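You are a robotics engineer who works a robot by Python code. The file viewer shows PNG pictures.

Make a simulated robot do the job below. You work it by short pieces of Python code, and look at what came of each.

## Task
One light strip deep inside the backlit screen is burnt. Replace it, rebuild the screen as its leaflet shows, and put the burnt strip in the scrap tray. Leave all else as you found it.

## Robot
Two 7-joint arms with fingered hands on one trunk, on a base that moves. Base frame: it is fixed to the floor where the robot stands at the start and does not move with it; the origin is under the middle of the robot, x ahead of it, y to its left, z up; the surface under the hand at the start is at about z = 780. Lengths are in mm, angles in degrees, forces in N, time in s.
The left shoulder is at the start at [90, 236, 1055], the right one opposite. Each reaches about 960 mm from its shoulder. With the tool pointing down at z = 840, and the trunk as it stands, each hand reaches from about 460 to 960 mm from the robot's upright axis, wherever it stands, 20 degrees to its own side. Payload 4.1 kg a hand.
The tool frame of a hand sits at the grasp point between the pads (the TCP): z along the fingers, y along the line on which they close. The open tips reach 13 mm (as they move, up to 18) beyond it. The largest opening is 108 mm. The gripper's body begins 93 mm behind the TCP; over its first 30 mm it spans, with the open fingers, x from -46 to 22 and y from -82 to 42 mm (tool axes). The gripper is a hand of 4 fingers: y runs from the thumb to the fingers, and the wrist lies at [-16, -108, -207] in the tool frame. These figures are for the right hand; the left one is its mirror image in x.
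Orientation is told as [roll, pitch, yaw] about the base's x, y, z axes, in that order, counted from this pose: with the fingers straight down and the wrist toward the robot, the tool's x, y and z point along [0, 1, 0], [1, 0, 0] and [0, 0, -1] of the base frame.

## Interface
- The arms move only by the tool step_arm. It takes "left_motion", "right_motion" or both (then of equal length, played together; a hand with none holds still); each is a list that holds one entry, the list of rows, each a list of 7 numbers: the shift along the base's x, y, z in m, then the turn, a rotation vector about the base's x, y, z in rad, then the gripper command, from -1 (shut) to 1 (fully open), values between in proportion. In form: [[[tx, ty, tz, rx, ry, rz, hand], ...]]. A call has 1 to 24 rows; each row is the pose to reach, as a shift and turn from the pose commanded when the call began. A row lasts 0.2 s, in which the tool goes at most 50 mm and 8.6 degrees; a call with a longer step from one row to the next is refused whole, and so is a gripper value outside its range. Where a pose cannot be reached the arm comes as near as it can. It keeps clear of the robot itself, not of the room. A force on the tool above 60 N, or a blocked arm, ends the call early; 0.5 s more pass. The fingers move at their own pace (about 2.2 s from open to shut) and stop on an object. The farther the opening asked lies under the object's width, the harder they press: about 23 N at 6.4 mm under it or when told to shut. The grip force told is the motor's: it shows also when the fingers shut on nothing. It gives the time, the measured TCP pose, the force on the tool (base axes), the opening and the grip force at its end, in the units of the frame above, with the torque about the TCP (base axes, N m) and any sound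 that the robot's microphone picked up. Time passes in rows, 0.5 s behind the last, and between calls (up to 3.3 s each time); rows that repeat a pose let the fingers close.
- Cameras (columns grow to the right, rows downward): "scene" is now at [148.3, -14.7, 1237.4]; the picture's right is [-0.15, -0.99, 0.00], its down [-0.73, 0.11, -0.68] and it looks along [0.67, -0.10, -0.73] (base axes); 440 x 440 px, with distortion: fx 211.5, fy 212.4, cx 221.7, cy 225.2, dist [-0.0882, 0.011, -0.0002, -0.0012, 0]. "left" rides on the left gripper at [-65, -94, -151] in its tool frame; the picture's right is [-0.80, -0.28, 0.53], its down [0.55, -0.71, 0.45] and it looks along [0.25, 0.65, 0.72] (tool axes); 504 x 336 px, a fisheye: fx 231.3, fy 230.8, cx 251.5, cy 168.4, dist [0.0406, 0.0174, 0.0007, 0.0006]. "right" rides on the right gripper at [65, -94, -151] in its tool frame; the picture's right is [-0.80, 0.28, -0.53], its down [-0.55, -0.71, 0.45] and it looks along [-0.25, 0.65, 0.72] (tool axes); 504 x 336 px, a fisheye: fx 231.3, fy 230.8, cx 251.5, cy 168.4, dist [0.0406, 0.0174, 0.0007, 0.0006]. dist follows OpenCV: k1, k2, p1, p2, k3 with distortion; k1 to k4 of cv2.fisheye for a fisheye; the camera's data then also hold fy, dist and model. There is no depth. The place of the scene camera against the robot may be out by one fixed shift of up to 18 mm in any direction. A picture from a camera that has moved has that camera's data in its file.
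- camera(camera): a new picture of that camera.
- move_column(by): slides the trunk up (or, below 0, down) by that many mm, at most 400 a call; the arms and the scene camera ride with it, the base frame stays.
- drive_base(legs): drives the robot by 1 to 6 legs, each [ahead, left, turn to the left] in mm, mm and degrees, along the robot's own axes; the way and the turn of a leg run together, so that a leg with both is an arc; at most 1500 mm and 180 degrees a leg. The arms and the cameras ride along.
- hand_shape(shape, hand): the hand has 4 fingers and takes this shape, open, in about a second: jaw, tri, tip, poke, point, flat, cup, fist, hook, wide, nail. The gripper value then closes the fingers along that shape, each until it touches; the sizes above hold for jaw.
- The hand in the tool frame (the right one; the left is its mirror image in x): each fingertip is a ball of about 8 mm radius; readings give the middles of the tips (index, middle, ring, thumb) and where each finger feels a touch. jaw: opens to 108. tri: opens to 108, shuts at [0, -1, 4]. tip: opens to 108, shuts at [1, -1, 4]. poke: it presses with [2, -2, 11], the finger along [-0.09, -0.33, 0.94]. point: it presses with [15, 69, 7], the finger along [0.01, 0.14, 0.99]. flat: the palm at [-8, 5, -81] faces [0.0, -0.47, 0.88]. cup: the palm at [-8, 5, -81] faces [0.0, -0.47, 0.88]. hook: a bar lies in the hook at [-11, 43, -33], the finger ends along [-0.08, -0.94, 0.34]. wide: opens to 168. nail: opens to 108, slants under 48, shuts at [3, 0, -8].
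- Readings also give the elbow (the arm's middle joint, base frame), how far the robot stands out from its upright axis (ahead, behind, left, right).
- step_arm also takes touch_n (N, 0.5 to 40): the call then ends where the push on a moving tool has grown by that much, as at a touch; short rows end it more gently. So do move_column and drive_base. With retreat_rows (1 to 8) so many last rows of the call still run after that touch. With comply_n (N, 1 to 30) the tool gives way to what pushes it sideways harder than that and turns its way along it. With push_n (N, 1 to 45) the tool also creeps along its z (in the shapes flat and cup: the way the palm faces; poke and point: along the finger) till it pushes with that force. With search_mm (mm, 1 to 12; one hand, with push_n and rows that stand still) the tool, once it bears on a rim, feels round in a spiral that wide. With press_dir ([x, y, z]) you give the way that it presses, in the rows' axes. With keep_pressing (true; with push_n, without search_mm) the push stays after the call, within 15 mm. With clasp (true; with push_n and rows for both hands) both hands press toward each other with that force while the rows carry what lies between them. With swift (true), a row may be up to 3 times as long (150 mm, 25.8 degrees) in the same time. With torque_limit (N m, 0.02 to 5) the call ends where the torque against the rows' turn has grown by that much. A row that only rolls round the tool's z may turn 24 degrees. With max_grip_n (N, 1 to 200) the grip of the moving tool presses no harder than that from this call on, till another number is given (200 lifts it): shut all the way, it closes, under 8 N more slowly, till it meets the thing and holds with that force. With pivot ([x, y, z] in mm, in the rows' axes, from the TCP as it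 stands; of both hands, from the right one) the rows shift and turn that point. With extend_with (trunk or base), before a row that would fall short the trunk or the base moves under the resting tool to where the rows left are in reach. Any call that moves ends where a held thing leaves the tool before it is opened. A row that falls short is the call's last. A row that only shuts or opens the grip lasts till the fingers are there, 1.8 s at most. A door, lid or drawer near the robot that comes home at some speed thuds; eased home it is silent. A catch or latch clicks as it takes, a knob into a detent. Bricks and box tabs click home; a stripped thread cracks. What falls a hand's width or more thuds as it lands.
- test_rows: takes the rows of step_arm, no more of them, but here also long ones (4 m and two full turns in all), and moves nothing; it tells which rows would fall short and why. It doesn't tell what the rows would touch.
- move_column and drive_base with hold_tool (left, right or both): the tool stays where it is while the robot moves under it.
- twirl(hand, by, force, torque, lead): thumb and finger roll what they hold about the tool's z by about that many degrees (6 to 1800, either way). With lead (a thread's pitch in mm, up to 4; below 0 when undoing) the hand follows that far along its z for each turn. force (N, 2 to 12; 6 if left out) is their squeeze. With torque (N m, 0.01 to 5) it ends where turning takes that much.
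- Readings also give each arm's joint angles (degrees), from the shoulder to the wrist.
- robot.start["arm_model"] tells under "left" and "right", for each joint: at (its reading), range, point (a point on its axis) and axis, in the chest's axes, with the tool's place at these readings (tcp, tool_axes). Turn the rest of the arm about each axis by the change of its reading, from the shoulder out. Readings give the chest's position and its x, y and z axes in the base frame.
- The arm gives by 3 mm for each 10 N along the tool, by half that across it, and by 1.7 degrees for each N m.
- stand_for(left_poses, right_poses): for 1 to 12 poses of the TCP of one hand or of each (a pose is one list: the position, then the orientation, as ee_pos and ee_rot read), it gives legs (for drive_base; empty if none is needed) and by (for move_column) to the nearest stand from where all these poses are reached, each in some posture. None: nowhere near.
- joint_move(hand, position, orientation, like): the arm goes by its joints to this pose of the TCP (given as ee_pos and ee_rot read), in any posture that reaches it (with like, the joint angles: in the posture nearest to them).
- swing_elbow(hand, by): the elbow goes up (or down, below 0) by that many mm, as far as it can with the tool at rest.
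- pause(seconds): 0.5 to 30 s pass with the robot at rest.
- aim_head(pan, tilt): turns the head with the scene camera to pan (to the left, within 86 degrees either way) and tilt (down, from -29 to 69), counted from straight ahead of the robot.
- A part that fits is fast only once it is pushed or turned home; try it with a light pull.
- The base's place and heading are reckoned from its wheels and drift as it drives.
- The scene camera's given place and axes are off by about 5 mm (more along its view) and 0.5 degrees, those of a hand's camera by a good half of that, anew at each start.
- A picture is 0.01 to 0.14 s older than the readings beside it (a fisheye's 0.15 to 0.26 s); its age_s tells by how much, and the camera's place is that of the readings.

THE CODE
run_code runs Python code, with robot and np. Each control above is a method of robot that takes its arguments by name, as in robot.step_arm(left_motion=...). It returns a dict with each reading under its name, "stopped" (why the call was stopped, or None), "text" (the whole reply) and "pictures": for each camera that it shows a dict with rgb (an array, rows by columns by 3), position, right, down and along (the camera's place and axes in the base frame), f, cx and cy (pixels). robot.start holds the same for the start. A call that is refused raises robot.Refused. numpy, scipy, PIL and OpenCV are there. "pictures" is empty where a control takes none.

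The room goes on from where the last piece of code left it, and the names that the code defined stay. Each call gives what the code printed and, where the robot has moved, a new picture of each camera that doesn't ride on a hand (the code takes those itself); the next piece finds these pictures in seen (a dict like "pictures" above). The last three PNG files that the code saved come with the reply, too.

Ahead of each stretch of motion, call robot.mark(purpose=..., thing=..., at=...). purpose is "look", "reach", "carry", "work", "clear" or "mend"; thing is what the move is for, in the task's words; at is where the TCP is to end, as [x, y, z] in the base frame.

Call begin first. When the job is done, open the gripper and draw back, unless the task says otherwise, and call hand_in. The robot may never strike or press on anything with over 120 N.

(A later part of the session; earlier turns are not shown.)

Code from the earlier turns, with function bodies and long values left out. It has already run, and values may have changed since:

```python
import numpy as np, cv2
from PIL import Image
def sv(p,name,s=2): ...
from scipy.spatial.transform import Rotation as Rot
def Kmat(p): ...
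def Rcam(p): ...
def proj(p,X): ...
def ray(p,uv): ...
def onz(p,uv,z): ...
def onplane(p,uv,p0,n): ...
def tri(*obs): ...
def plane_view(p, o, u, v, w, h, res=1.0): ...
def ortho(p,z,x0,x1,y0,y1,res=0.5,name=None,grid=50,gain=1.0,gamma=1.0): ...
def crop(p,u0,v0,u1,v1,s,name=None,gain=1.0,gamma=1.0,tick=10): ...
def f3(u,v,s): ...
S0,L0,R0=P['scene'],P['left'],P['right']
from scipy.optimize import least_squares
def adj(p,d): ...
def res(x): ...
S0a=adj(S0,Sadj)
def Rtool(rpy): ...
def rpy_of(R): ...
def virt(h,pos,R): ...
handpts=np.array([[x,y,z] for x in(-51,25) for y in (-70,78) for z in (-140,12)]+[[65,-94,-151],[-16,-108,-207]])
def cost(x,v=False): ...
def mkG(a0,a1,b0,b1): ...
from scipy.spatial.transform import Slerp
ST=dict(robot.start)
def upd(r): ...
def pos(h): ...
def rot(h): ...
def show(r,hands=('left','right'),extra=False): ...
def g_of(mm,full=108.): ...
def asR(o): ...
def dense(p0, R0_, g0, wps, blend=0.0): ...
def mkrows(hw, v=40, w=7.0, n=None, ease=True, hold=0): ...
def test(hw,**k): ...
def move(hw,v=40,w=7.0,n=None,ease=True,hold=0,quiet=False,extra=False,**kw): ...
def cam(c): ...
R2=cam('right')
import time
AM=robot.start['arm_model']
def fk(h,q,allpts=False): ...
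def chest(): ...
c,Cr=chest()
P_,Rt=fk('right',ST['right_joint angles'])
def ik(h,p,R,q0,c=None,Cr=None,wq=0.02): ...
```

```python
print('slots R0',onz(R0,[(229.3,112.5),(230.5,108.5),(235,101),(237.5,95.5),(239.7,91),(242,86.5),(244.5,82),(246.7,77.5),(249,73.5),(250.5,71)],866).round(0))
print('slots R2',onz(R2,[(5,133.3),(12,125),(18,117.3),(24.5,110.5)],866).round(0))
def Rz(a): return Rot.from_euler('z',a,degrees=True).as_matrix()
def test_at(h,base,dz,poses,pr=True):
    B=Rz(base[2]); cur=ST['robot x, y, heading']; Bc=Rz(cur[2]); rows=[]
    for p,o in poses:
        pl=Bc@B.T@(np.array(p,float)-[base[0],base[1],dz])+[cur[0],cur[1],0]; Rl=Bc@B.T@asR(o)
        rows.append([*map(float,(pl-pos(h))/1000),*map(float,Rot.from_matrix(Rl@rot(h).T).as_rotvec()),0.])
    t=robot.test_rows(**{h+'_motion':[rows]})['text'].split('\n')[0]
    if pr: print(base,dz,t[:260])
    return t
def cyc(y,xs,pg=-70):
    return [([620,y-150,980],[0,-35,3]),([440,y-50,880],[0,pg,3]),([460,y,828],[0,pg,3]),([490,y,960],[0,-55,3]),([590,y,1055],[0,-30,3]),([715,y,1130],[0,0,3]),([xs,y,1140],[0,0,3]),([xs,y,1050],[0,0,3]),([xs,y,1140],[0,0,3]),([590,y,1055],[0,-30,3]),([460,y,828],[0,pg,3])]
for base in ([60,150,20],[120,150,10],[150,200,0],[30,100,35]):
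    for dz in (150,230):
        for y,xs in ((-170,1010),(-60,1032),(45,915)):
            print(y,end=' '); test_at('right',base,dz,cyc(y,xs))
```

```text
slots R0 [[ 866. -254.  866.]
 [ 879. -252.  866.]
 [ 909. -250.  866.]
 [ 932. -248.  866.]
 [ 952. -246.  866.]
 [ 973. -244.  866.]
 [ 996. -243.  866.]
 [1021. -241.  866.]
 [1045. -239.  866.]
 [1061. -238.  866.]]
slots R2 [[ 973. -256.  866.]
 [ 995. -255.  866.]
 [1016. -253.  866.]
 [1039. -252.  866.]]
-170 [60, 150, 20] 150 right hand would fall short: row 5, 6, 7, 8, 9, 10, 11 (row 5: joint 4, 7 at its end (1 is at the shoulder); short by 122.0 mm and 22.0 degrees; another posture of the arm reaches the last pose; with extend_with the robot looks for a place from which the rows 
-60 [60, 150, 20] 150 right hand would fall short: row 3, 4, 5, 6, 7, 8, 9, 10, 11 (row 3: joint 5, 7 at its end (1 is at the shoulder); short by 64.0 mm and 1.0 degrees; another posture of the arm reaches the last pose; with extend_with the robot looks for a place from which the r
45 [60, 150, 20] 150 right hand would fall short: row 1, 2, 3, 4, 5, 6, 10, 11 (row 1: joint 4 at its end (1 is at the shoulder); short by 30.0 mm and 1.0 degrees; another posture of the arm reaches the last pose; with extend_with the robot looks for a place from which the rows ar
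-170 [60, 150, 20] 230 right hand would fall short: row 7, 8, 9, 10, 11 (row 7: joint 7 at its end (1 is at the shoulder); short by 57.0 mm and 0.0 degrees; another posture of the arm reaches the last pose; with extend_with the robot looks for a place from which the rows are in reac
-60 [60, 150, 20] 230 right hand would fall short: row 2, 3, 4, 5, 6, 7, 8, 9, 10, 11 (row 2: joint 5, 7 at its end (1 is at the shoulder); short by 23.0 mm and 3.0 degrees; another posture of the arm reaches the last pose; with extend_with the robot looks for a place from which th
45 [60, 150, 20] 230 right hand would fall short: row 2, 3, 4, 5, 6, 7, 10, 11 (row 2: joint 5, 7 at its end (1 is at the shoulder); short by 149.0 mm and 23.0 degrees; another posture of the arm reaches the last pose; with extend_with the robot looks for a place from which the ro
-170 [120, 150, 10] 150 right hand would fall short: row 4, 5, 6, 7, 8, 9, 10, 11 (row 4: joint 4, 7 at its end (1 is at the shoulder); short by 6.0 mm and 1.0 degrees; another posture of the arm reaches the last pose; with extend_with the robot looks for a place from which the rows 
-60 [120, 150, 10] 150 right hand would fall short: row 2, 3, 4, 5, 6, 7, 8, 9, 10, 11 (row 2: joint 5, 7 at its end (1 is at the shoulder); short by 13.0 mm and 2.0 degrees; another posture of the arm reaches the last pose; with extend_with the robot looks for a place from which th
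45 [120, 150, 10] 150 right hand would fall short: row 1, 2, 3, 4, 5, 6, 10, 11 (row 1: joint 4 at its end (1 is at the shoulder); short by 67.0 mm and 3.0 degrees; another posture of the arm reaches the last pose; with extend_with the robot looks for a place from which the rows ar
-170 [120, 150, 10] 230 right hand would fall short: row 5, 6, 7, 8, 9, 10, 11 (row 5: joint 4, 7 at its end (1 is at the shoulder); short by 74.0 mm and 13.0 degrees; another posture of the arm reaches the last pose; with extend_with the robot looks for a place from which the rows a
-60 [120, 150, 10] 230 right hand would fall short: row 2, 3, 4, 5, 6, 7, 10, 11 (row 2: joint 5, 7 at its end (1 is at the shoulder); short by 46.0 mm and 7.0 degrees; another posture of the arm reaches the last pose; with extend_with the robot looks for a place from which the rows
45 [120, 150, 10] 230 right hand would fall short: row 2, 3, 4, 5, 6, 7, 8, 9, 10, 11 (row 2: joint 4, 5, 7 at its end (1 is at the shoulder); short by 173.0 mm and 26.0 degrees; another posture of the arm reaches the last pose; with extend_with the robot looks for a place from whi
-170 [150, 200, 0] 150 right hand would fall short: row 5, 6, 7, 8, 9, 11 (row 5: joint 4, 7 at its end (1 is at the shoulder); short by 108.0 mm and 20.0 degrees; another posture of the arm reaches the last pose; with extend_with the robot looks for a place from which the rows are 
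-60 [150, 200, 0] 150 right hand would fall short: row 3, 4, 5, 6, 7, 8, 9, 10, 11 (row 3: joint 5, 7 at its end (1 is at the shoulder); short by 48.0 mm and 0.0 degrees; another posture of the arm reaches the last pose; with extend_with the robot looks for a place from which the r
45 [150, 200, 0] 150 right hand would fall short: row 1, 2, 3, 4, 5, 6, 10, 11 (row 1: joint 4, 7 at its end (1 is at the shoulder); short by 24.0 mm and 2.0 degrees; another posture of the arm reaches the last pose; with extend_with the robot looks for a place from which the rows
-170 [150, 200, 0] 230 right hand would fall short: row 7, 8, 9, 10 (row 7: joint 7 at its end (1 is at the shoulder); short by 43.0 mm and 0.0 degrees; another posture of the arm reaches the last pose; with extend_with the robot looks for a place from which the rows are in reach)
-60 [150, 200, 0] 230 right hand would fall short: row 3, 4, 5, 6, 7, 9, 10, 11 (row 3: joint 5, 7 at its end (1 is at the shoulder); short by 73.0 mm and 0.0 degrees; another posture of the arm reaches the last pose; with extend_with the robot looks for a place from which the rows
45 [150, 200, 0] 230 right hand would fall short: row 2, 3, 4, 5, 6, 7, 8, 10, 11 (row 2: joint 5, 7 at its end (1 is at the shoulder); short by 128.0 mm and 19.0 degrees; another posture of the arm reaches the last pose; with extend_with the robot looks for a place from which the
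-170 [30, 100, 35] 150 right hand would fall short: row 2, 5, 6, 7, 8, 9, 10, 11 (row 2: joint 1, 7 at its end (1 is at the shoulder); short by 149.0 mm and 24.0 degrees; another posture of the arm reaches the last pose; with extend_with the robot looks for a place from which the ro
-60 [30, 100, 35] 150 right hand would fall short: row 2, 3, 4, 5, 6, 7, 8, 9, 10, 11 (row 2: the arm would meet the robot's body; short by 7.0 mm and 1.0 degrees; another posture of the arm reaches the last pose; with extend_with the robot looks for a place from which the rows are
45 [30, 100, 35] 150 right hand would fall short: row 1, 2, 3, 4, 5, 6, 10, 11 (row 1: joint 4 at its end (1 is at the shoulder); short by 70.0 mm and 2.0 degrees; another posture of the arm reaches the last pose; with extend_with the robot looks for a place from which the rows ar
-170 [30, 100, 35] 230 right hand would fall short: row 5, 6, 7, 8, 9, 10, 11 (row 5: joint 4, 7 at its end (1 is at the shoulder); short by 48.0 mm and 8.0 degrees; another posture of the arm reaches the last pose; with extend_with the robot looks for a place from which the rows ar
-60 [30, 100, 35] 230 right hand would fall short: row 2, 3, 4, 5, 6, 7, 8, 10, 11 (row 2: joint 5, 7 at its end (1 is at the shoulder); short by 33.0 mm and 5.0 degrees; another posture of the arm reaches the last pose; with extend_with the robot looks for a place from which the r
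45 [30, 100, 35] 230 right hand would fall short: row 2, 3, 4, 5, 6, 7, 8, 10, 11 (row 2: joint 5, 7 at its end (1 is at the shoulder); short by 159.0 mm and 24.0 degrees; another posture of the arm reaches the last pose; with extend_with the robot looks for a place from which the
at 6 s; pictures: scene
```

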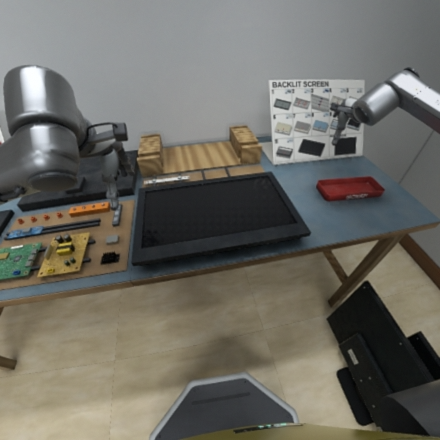

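```python
def interp_poses(poses,n=3):
    out=[]
    for (p0,o0),(p1,o1) in zip(poses[:-1],poses[1:]):
        sl=Slerp([0,1],Rot.from_matrix([asR(o0),asR(o1)]))
        for t in np.arange(n)/n: out.append((np.array(p0)*(1-t)+np.array(p1)*t,sl(t).as_matrix()))
    out.append((np.array(poses[-1][0],float),asR(poses[-1][1]))); return out
def ikm(h,p,R,q0,c,Cr,wq=0.05,wc=0.03):
    pl=Cr.T@(np.array(p)-c); Rl=Cr.T@asR(R); rg=np.array(AM[h]['range']); q0=np.clip(q0,rg[:,0]+1,rg[:,1]-1)
    def f(q):
        P_,Rt=fk(h,q); m=np.minimum(q-rg[:,0],rg[:,1]-q)
        return np.r_[P_-pl,300*Rot.from_matrix(Rt@Rl.T).as_rotvec(),wq*(q-q0),0.15*np.maximum(0,25-m)]
    s=least_squares(f,q0,bounds=(rg[:,0],rg[:,1]),max_nfev=25)
    return s.x,np.linalg.norm(s.fun[:6])
def follow(h,base,dz,poses,q0,n=2,pr=False):
    Cr=Rz(base[2]); c=np.array([base[0]+3,base[1],1043.5+dz]); q=np.array(q0,float); rg=np.array(AM[h]['range']); mm=999; ee=0; Q=[]
    for p,R in interp_poses(poses,n):
        q,e=ikm(h,p,R,q,c,Cr); Q.append(q); ee=max(ee,e)
        if pr: print(p.round(0),q.round(0),round(e,1),(c+Cr@fk(h,q,True)[2][3]).round(0))
    Q=np.array(Q); M=np.minimum(Q-rg[:,0],rg[:,1]-Q).min(0)
    return round(ee,1),M.round(0),np.abs(Q[:,5]).min().round(0),np.abs(np.diff(Q,axis=0)).max().round(0)
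def hp(y,pg=-75): return [([880,y,1140],[0,-5,3]),([715,y,1110],[0,-5,3]),([590,y,1055],[0,-30,3]),([490,y,960],[0,-58,3]),([460,y,828],[0,pg,3]),([410,y,835],[0,pg,3])]
t0=time.time()
for h,q0s in (('right',([65,75,-40,70,-110,70,-130],[65,75,-40,70,70,-70,50])),('left',([65,60,-45,80,60,-70,70],[65,60,-45,80,-120,70,-110]))):
  for base,dz in (([0,0,0],50),([0,0,0],200),([-100,0,0],50)):
    for y in ((-170,0) if h=='right' else (-50,95)):
      for q0 in q0s:
        print(h,base,dz,y,q0[5],follow(h,base,dz,hp(y),q0))
print(time.time()-t0)
```

```text
right [0, 0, 0] 50 -170 70 (np.float64(60.0), array([32., 39., 88.,  0.,  0., 25.,  0.]), np.float64(10.0), np.float64(50.0))
right [0, 0, 0] 50 -170 -70 (np.float64(20.7), array([58.,  1., 91.,  0., 62., 19., 58.]), np.float64(53.0), np.float64(87.0))
right [0, 0, 0] 50 0 70 (np.float64(104.7), array([32.,  0., 10.,  4., 19.,  0.,  3.]), np.float64(68.0), np.float64(48.0))
right [0, 0, 0] 50 0 -70 (np.float64(173.2), array([44., 14.,  1.,  0., 89.,  0.,  0.]), np.float64(68.0), np.float64(49.0))
right [0, 0, 0] 200 -170 70 (np.float64(71.5), array([37., 39., 88.,  5.,  0., 34.,  0.]), np.float64(11.0), np.float64(74.0))
right [0, 0, 0] 200 -170 -70 (np.float64(0.1), array([74., 60., 66.,  6., 64., 26., 40.]), np.float64(68.0), np.float64(35.0))
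right [0, 0, 0] 200 0 70 (np.float64(138.2), array([55.,  0.,  0., 18., 11.,  0., 17.]), np.float64(62.0), np.float64(42.0))
right [0, 0, 0] 200 0 -70 (np.float64(0.1), array([79., 41., 58., 15., 66., 14., 54.]), np.float64(68.0), np.float64(37.0))
right [-100, 0, 0] 50 -170 70 (np.float64(71.8), array([48., 39., 68.,  6.,  0., 38.,  0.]), np.float64(6.0), np.float64(80.0))
right [-100, 0, 0] 50 -170 -70 (np.float64(54.9), array([65., 47., 52.,  9., 75., 23., 50.]), np.float64(56.0), np.float64(37.0))
right [-100, 0, 0] 50 0 70 (np.float64(85.0), array([43.,  0.,  0.,  5.,  0.,  0.,  1.]), np.float64(58.0), np.float64(52.0))
right [-100, 0, 0] 50 0 -70 (np.float64(76.0), array([60., 34., 46., 17., 74., 10., 54.]), np.float64(53.0), np.float64(49.0))
left [0, 0, 0] 50 -50 -70 (np.float64(145.5), array([41.,  0.,  9.,  5., 78.,  0.,  0.]), np.float64(66.0), np.float64(45.0))
left [0, 0, 0] 50 -50 70 (np.float64(98.3), array([28.,  0., 16.,  4., 10.,  0., 14.]), np.float64(68.0), np.float64(37.0))
left [0, 0, 0] 50 95 -70 (np.float64(0.3), array([70., 48., 63.,  0., 71.,  0., 64.]), np.float64(77.0), np.float64(49.0))
left [0, 0, 0] 50 95 70 (np.float64(103.0), array([39.,  0.,  0.,  2., 17.,  0.,  9.]), np.float64(73.0), np.float64(57.0))
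left [0, 0, 0] 200 -50 -70 (np.float64(156.3), array([ 60.,   0.,   0.,  17., 109.,   0.,   0.]), np.float64(66.0), np.float64(39.0))
left [0, 0, 0] 200 -50 70 (np.float64(137.1), array([52.,  0.,  2.,  6., 17.,  0., 19.]), np.float64(61.0), np.float64(47.0))
left [0, 0, 0] 200 95 -70 (np.float64(0.1), array([73., 51., 63.,  9., 64., 13., 52.]), np.float64(71.0), np.float64(37.0))
left [0, 0, 0] 200 95 70 (np.float64(140.5), array([58.,  0.,  0., 12.,  9.,  0., 23.]), np.float64(67.0), np.float64(54.0))
left [-100, 0, 0] 50 -50 -70 (np.float64(102.2), array([54.,  8.,  0., 18., 74.,  0.,  0.]), np.float64(54.0), np.float64(40.0))
left [-100, 0, 0] 50 -50 70 (np.float64(98.8), array([40.,  0.,  5.,  5.,  0.,  0., 13.]), np.float64(58.0), np.float64(38.0))
left [-100, 0, 0] 50 95 -70 (np.float64(61.1), array([60., 41., 44., 11., 75., 10., 54.]), np.float64(56.0), np.float64(41.0))
left [-100, 0, 0] 50 95 70 (np.float64(70.1), array([47.,  0.,  0.,  5.,  2.,  0.,  1.]), np.float64(60.0), np.float64(57.0))
14.074476718902588
at 6 s; pictures: none, as the robot has not moved
```

```python
def hp(y,pg=-70): return [([875,y,1140],[0,-8,3]),([715,y,1100],[0,-12,3]),([590,y,1050],[0,-32,3]),([495,y,960],[0,-55,3]),([460,y,828],[0,pg,3]),([415,y,840],[0,pg,3])]
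for base in ([0,0,0],[-30,0,0],[0,80,0],[0,0,10]):
  for dz in (180,240,300):
    o=[follow('right',base,dz,hp(y),[65,75,-40,70,70,-70,50]) for y in (-170,-60,45)]+[follow('left',base,dz,hp(95),[65,60,-45,80,60,-70,70])]
    print(base,dz,' | '.join('%.0f j%d:%d'%(a[0],np.argmin(a[1])+1,a[1].min()) for a in o))
follow('right',[0,0,0],240,hp(-60),[65,75,-40,70,70,-70,50],pr=True)
```

```text
[0, 0, 0] 180 0 j4:5 | 0 j4:10 | 0 j6:10 | 0 j4:9
[0, 0, 0] 240 0 j4:10 | 0 j4:16 | 0 j6:14 | 0 j4:14
[0, 0, 0] 300 0 j4:17 | 0 j4:21 | 0 j6:19 | 0 j4:20
[-30, 0, 0] 180 0 j4:10 | 0 j4:15 | 2 j6:8 | 0 j4:14
[-30, 0, 0] 240 0 j4:15 | 0 j4:20 | 0 j6:18 | 0 j4:19
[-30, 0, 0] 300 0 j4:21 | 0 j6:23 | 1 j6:21 | 0 j6:22
[0, 80, 0] 180 0 j4:5 | 0 j4:6 | 0 j4:12 | 0 j6:6
[0, 80, 0] 240 0 j4:10 | 0 j4:11 | 0 j4:18 | 0 j6:10
[0, 80, 0] 300 0 j4:17 | 0 j4:17 | 0 j6:22 | 0 j6:16
[0, 0, 10] 180 1 j4:0 | 0 j4:3 | 0 j6:6 | 0 j4:16
[0, 0, 10] 240 0 j4:4 | 0 j4:9 | 0 j6:9 | 0 j4:21
[0, 0, 10] 300 0 j4:11 | 0 j4:15 | 0 j6:15 | 0 j6:22
[ 875.  -60. 1140.] [ 80.  27. -62.  64.  46. -66.  54.] 0.0 [ 470. -284. 1267.]
[ 795.  -60. 1120.] [ 72.  35. -62.  90.  37. -75.  67.] 0.0 [ 450. -348. 1232.]
[ 715.  -60. 1100.] [ 66.  39. -62. 108.  30. -83.  75.] 0.0 [ 429. -386. 1202.]
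[ 652.  -60. 1075.] [ 57.  40. -66. 121.  10. -88.  83.] 0.0 [ 400. -407. 1152.]
[ 590.  -60. 1050.] [ 46.  38. -71. 128. -13. -93.  84.] 0.1 [ 359. -412. 1087.]
[ 542.  -60. 1005.] [ 37.  37. -80. 125. -39. -90.  90.] 0.0 [ 309. -419. 1037.]
[495. -60. 960.] [ 30.  36. -89. 117. -62. -90.  99.] 0.0 [ 269. -420. 1007.]
[478. -60. 894.] [ 26.  33. -92. 101. -75. -91. 112.] 0.0 [ 242. -408.  983.]
[460. -60. 828.] [ 20.  27. -91.  83. -87. -92. 125.] 0.0 [ 206. -380.  953.]
[438. -60. 834.] [ 16.  28. -89.  86. -90. -91. 123.] 0.0 [ 185. -386.  948.]
[415. -60. 840.] [ 13.  29. -88.  88. -93. -91. 121.] 0.0 [ 165. -391.  944.]
at 6 s; pictures: none, as the robot has not moved
```

```python
robot.mark(purpose='reach',thing='bezel of the screen',at=[829,-502,1183])
r=upd(robot.move_column(by=250)); show(r,extra=True); print(ST['chest position'],ST['robot x, y, heading'])
c,Cr=chest()
tp=np.array([480,-230,1000.]); to=[0,-48,3]
qt,e=ikm('right',tp,to,[35,40,-80,120,-40,-90,92],c,Cr); print(qt.round(0),e)
q0=np.array(ST['right_joint angles'])
for t in np.linspace(0,1,9):
    P_,Rt=fk('right',q0+(qt-q0)*t); p_=c+Cr@P_; H=p_+handpts@(Cr@Rt).T
    print(p_.round(0),H.min(0).round(0),H.max(0).round(0))
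L1=cam('left'); R3=cam('right'); S3=cam('scene'); sv(L1,'l.png',2.5); sv(R3,'r.png',2.5)
```

```text
t 9.3 stopped: None
  left [569.4, 165.4, 1190.5] [0.1, 0.1, 0.0] F [0.3, -0.2, -0.5] T [-0.02, -0.01, -0.03] open 107.5 gf 0.2
    tips [[-9.0, 60.9, 4.8], [10.1, 61.5, 3.8], [28.6, 62.0, -0.1], [7.2, -60.6, 1.6]] q [65.5, 58.1, -45.3, 136.6, 59.1, -102.3, 81.1] elb [378.2, 488.2, 1269.9]
  right [828.9, -503.7, 1182.2] [10.0, -25.1, -30.3] F [0.5, 0.2, 0.3] T [-0.01, 0.02, 0.01] open 107.5 gf 0.1
    tips [[8.8, 60.8, 3.0], [-10.3, 62.1, 3.6], [-27.8, 62.1, -0.5], [-6.6, -61.2, 1.8]] q [64.6, 71.5, -49.2, 71.1, -134.2, 49.3, -123.5] elb [319.5, -544.5, 1307.1]
[6.4, -1.7, 1290.5] [0.5, 1.7, -0.4]
[ 23.  67. -82. 133. -58. -78. 110.] 0.07521724053909412
[ 826. -503. 1186.] [ 641. -584. 1137.] [ 903. -393. 1348.]
[ 817. -376. 1142.] [ 617. -521. 1086.] [ 893. -312. 1275.]
[ 774. -273. 1123.] [ 581. -436. 1051.] [ 850. -222. 1251.]
[ 719. -211. 1121.] [ 534. -356. 1000.] [ 790. -161. 1198.]
[ 669. -189. 1117.] [ 480. -353.  976.] [ 722. -115. 1186.]
[ 626. -191. 1099.] [ 422. -323.  981.] [ 656.  -97. 1177.]
[ 582. -201. 1067.] [ 363. -284.  982.] [ 604. -104. 1130.]
[ 533. -213. 1031.] [ 307. -299.  965.] [ 582. -126. 1171.]
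[ 480. -230. 1000.] [ 255. -289.  940.] [ 544. -174. 1152.]
at 9 s; pictures: scene, l.png, r.png
```

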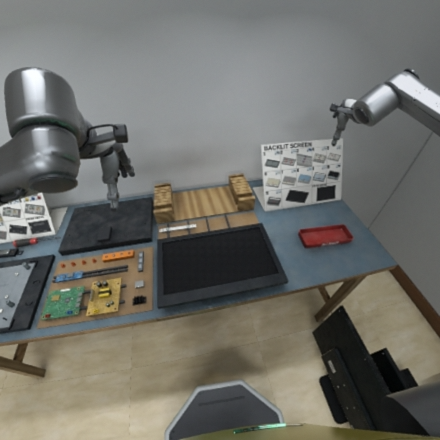

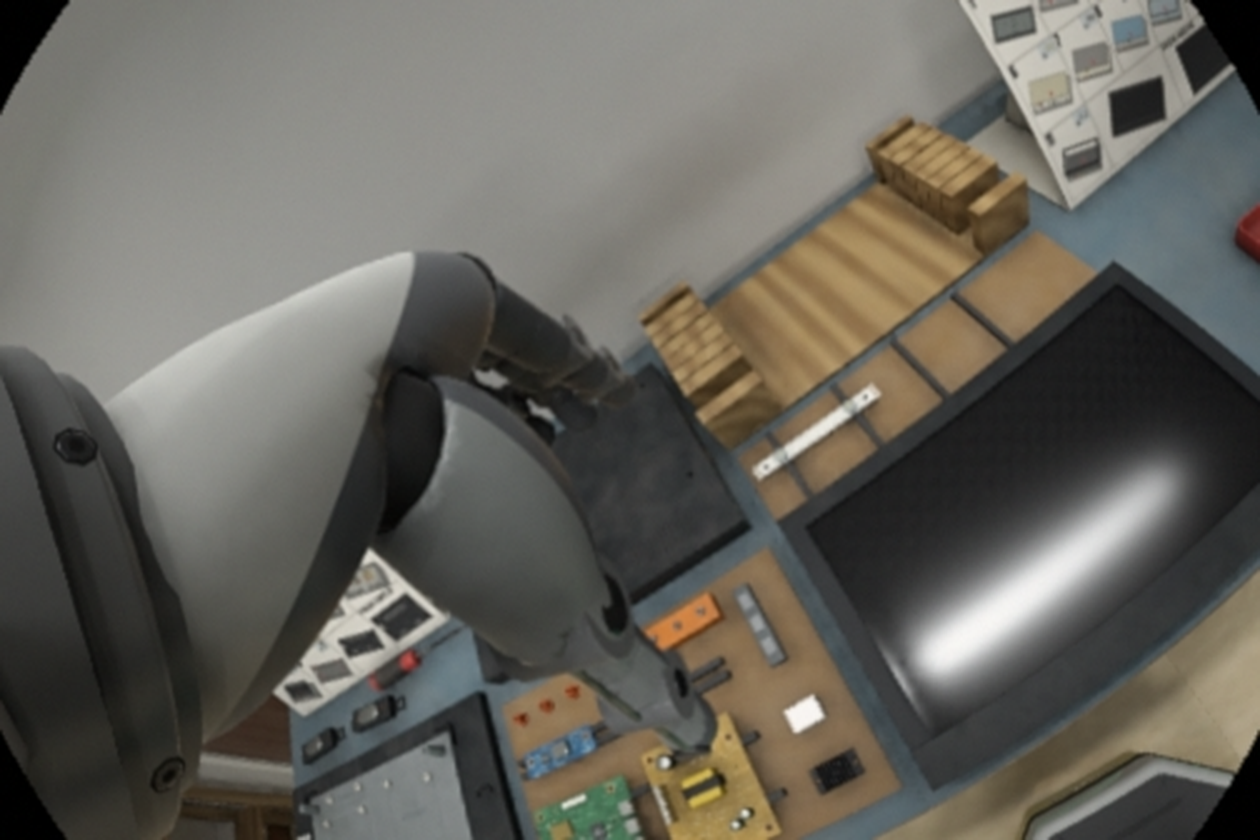

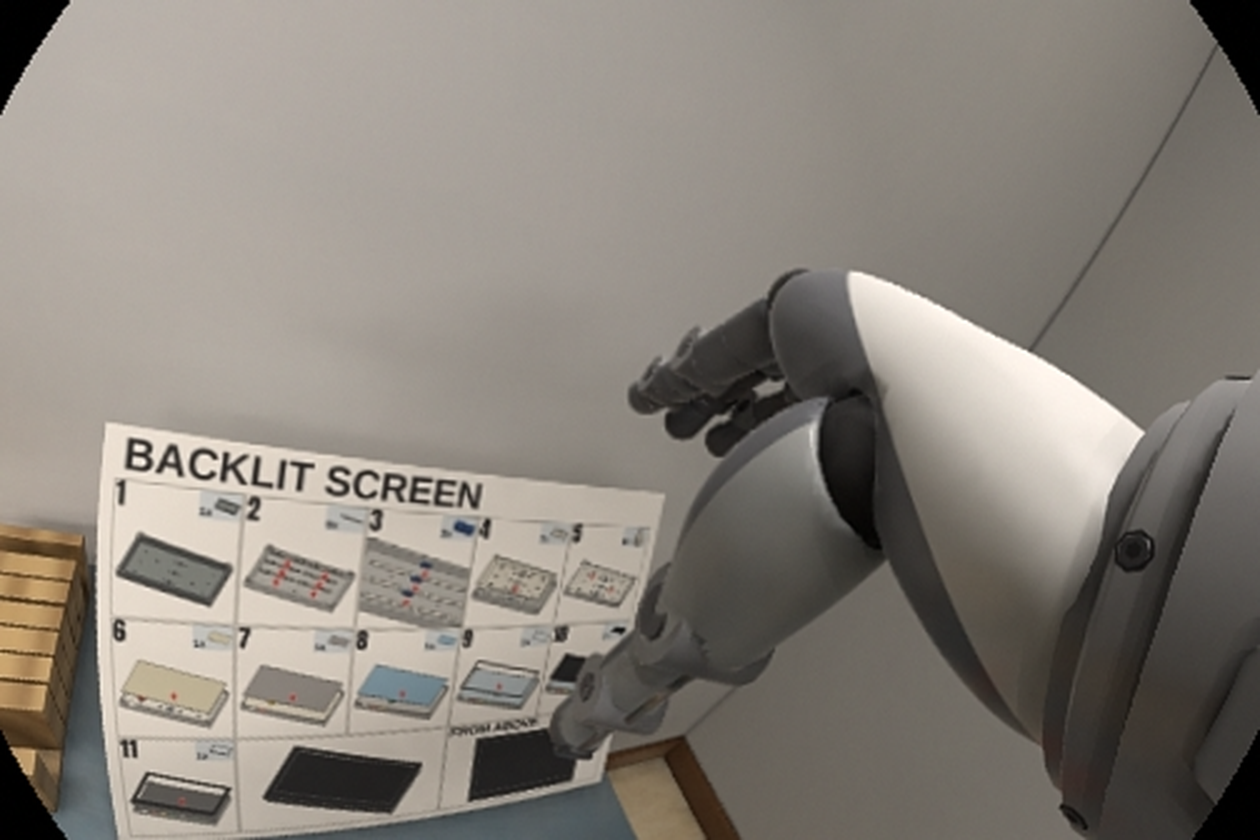

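```python
robot.mark(purpose='reach',thing='bezel of the screen',at=[480,-230,1000])
r=upd(robot.joint_move(hand='right',position=[480,-230,1000],orientation=[0,-48,3],like=[28,50,-85,128,-52,-84,100])); show(r,['right'],extra=True)
R4=cam('right'); sv(R4,'r.png',2.5)
r=test({'right':[([425,-200,900],[0,-58,3],0.1),([412,-170,835],[0,-63,3],-0.35)]})
```

```text
t 13.6 stopped: None
  right [480.1, -229.8, 1000.9] [0.2, -47.7, 2.9] F [-0.1, 0.1, 0.2] T [-0.02, -0.01, -0.03] open 107.5 gf 0.1
    tips [[8.8, 60.8, 3.0], [-10.3, 62.1, 3.6], [-27.8, 62.1, -0.5], [-6.6, -61.2, 1.8]] q [13.5, 64.7, -70.4, 133.0, -58.2, -71.2, 105.3] elb [152.5, -571.7, 1112.5]
6 rows; every row is in reach
right fingertips at the last pose, as now bent (base frame): [[442.0, -160.0, 887.0], [444.0, -178.0, 888.0], [441.0, -197.0, 890.0], [387.0, -179.0, 779.0]]
at 14 s; pictures: scene, r.png
```

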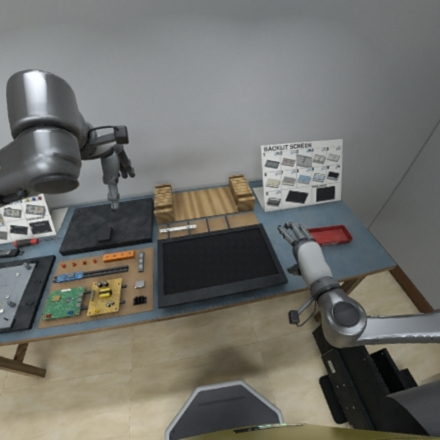

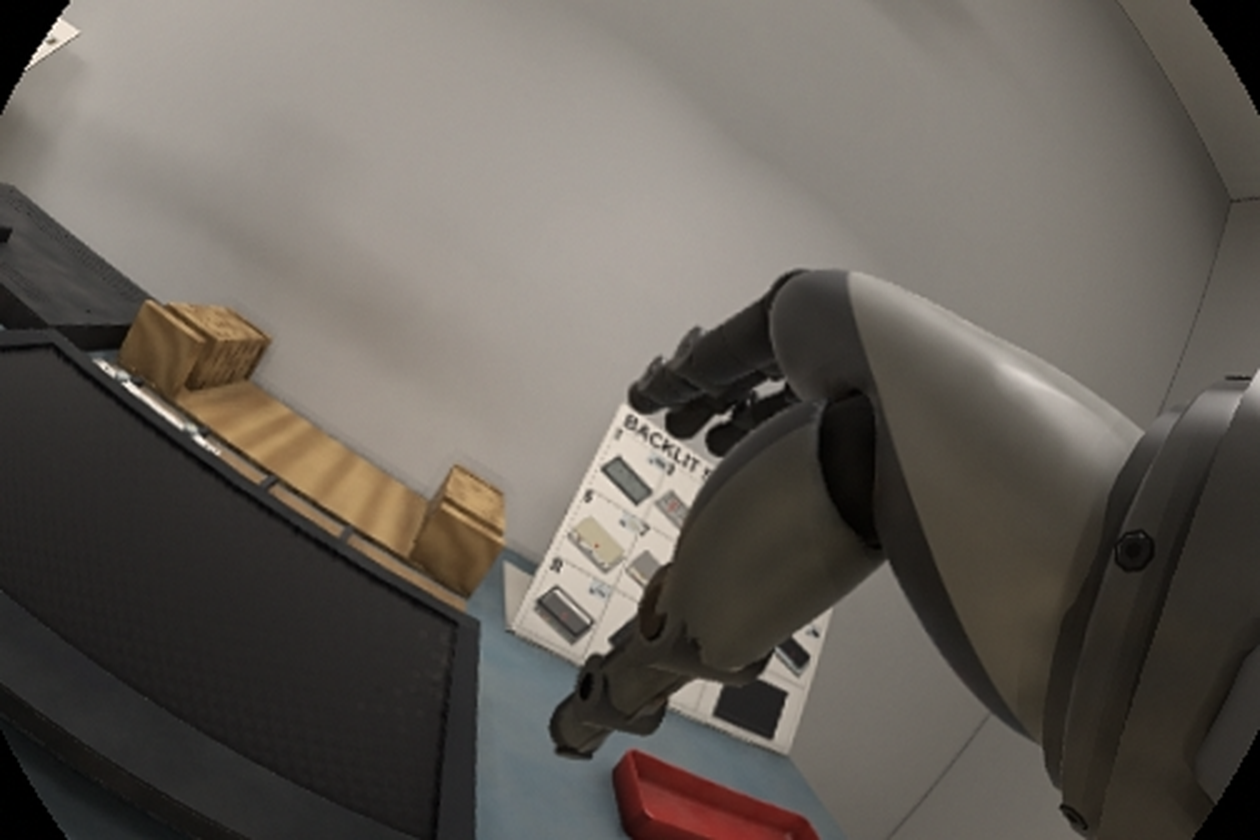

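```python
robot.mark(purpose='reach',thing='bezel of the screen',at=[418,-170,835])
r=move({'right':[([428,-200,900],[0,-58,3],0.2),([418,-170,835],[0,-63,3],-0.35)]},v=35,hold=2,extra=True)
R5=cam('right'); sv(R5,'r.png',3)
crop(R5,0,60,300,300,5,'c.png',gamma=0.5)
L2=cam('left'); S4=cam('scene')
```

```text
t 16.4 stopped: None
  right [417.1, -171.1, 836.3] [-0.4, -63.4, 3.2] F [0.9, 0.1, -0.8] T [0.0, 0.03, -0.01] open 35.5 gf 0.1
    tips [[7.8, 24.8, 4.4], [-10.4, 24.9, 3.8], [-27.5, 25.9, 0.1], [-2.3, -26.3, 2.7]] q [5.8, 43.4, -78.6, 96.0, -93.5, -80.8, 128.1] elb [111.0, -480.9, 992.4]
  * left_mean force : [-0.28, -0.15, 0.04]
  * right_mean force : [0.06, -0.03, -0.12]
  * right joints allow a turn about the tool's z of : [130.0, -260.0]
at 16 s; pictures: scene, r.png, c.png
```

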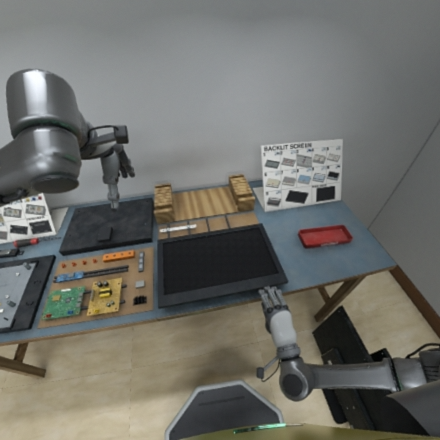

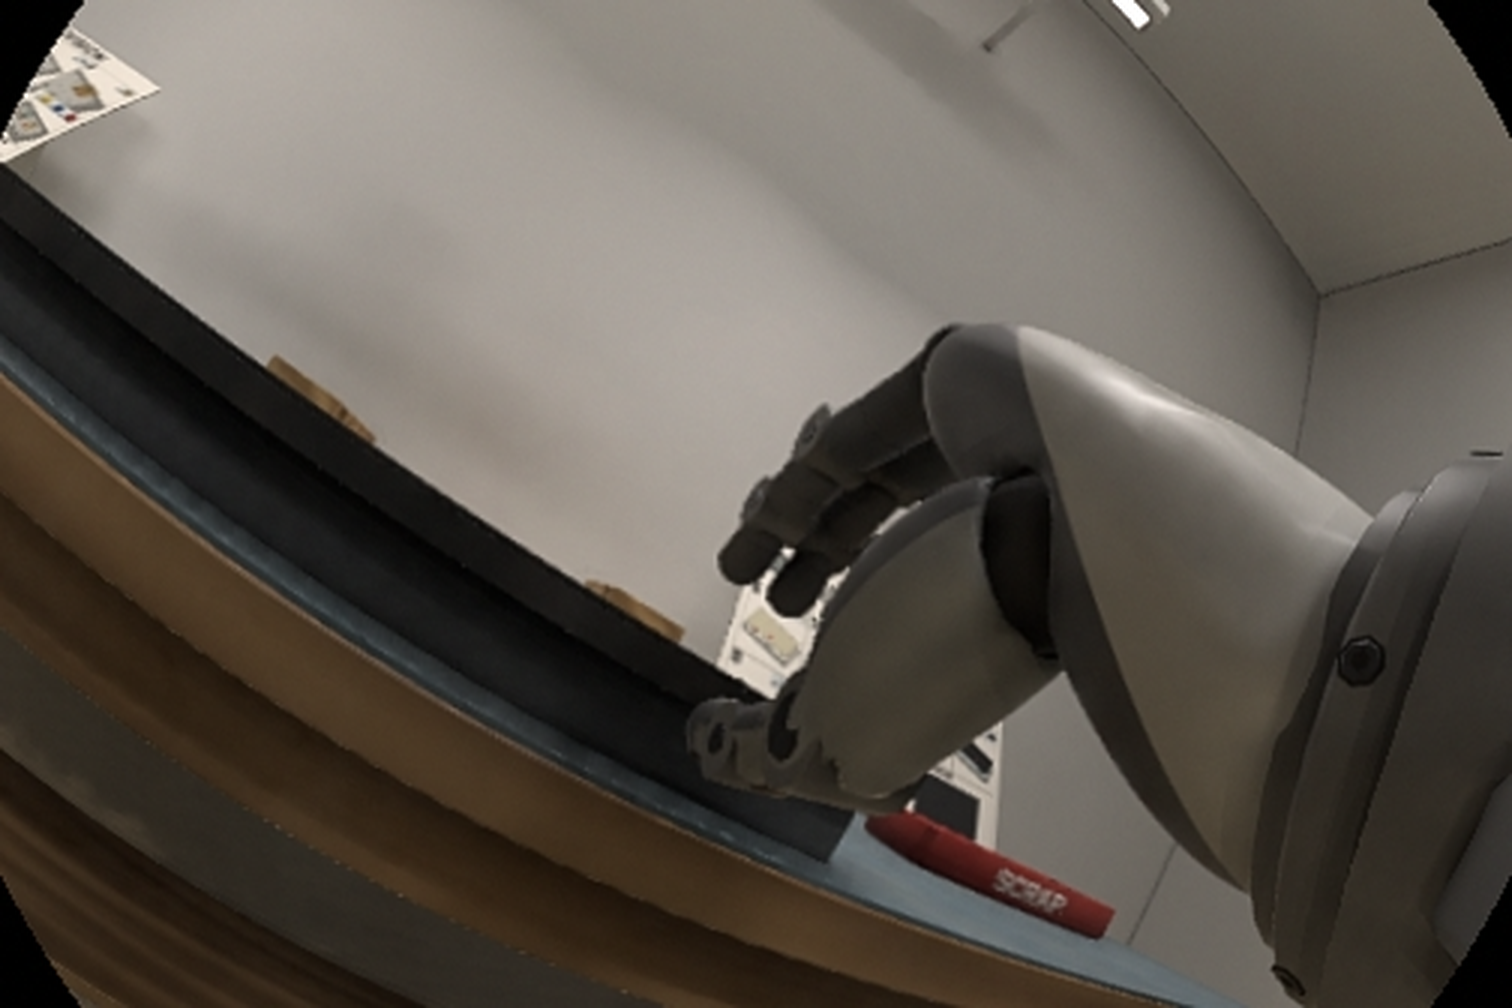

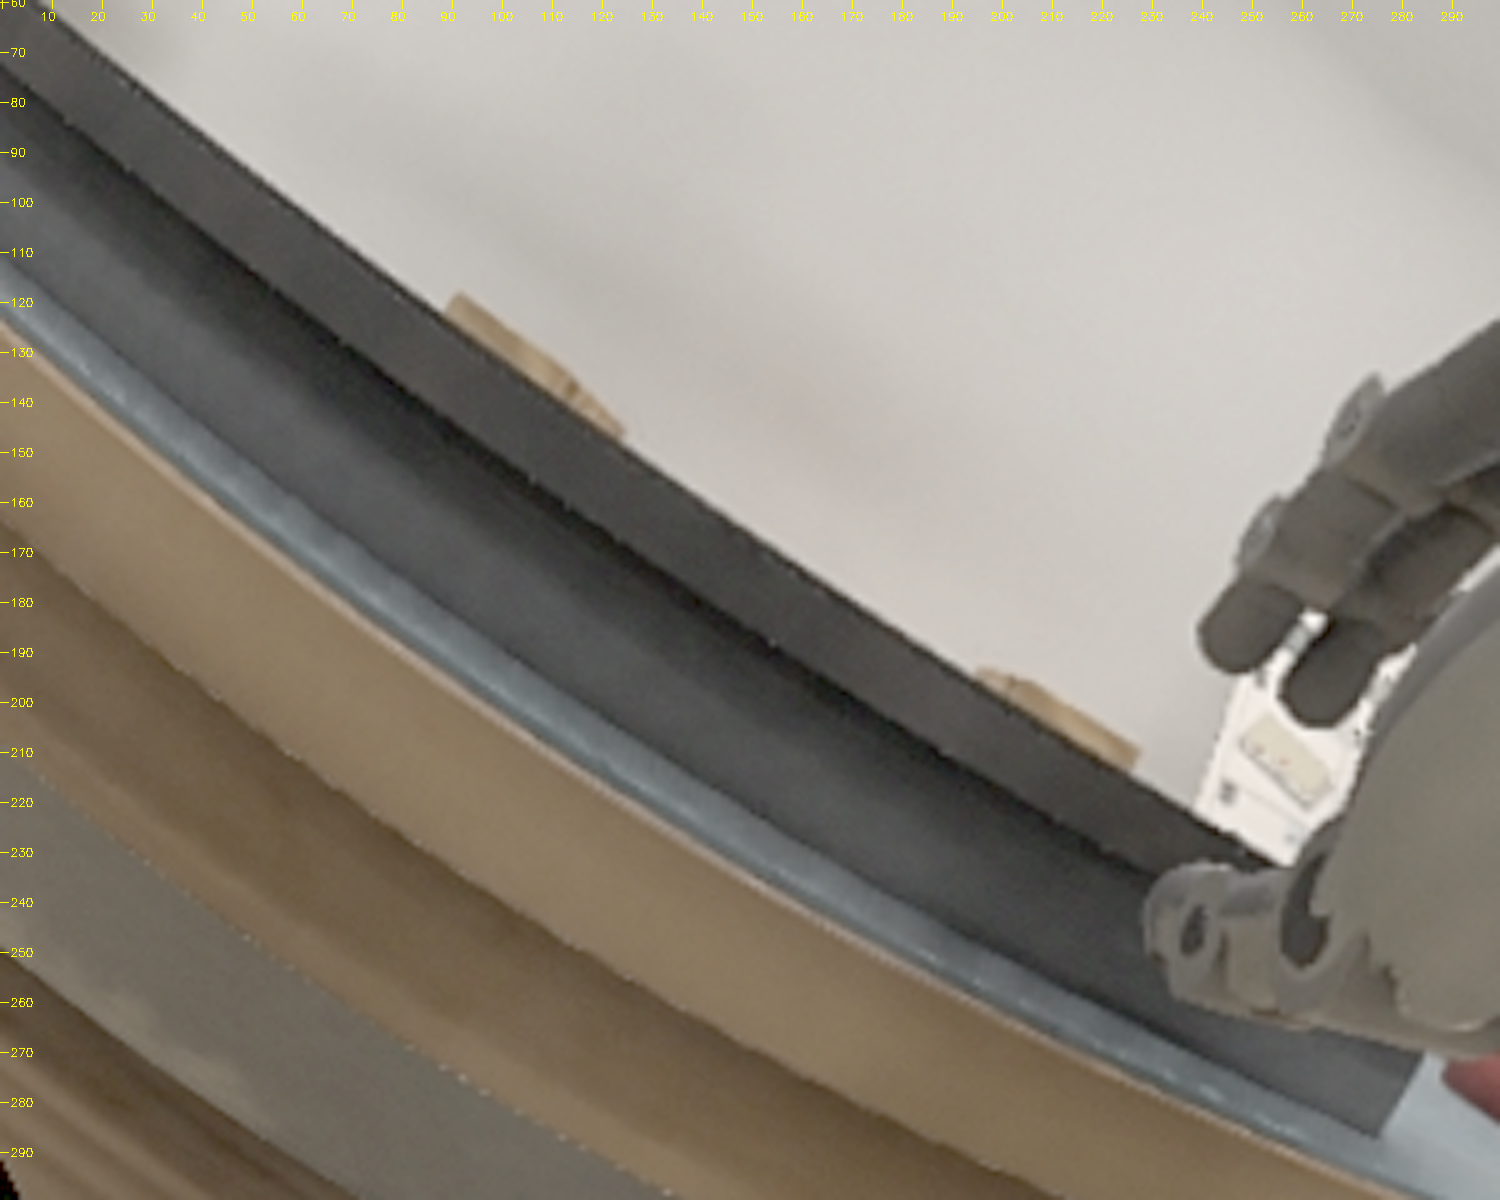

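```python
tips=np.array(ST['right_fingertips']); W=pos('right')+tips@rot('right').T
print(proj(R5,W).round(1), 231*8/np.linalg.norm(W-R5['position'],axis=1))
ya=np.radians(2.9); ex=np.array([np.cos(ya),np.sin(ya),0]); ey=np.array([-np.sin(ya),np.cos(ya),0]); ez=np.array([0,0,1.])
def front(p,x0,y0,y1,z0,z1,res,name,gamma=0.5):
    o=np.array([x0,-57,0])+ey*(y1+57)+ez*z1
    im=plane_view(p,o,-ey,-ez,y1-y0,z1-z0,res); im=(255*(im/255.)**gamma).astype(np.uint8).copy()
    for z in range(int(np.ceil(z0/10)*10),int(z1),10):
        r=int((z1-z)/res); cv2.line(im,(0,r),(20,r),(255,255,0),1); cv2.putText(im,str(z),(22,r+4),0,0.4,(255,255,0),1); cv2.line(im,(im.shape[1]-20,r),(im.shape[1],r),(255,255,0),1)
    for y in range(int(np.ceil(y0/50)*50),int(y1),50):
        c_=int((y1-y)/res); cv2.line(im,(c_,0),(c_,10),(255,255,0),1); cv2.putText(im,str(y),(c_-12,22),0,0.4,(255,255,0),1)
    if name: Image.fromarray(im).save(name)
    return im
front(R5,454,-280,150,750,860,0.3,'f.png')
print(R5['position'])
crop(R4,0,110,260,336,5,'c.png',gamma=0.55)
crop(L1,290,80,504,336,5,'d.png',gamma=0.55)
```

```text
[[248.7 188.6]
 [265.2 198.8]
 [282.2 205.9]
 [241.  244.6]] [ 9.02090627  8.78492155  8.59235376 10.14975141]
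[ 236.1 -114.1  819.7]
at 16 s; pictures: f.png, c.png, d.png
```

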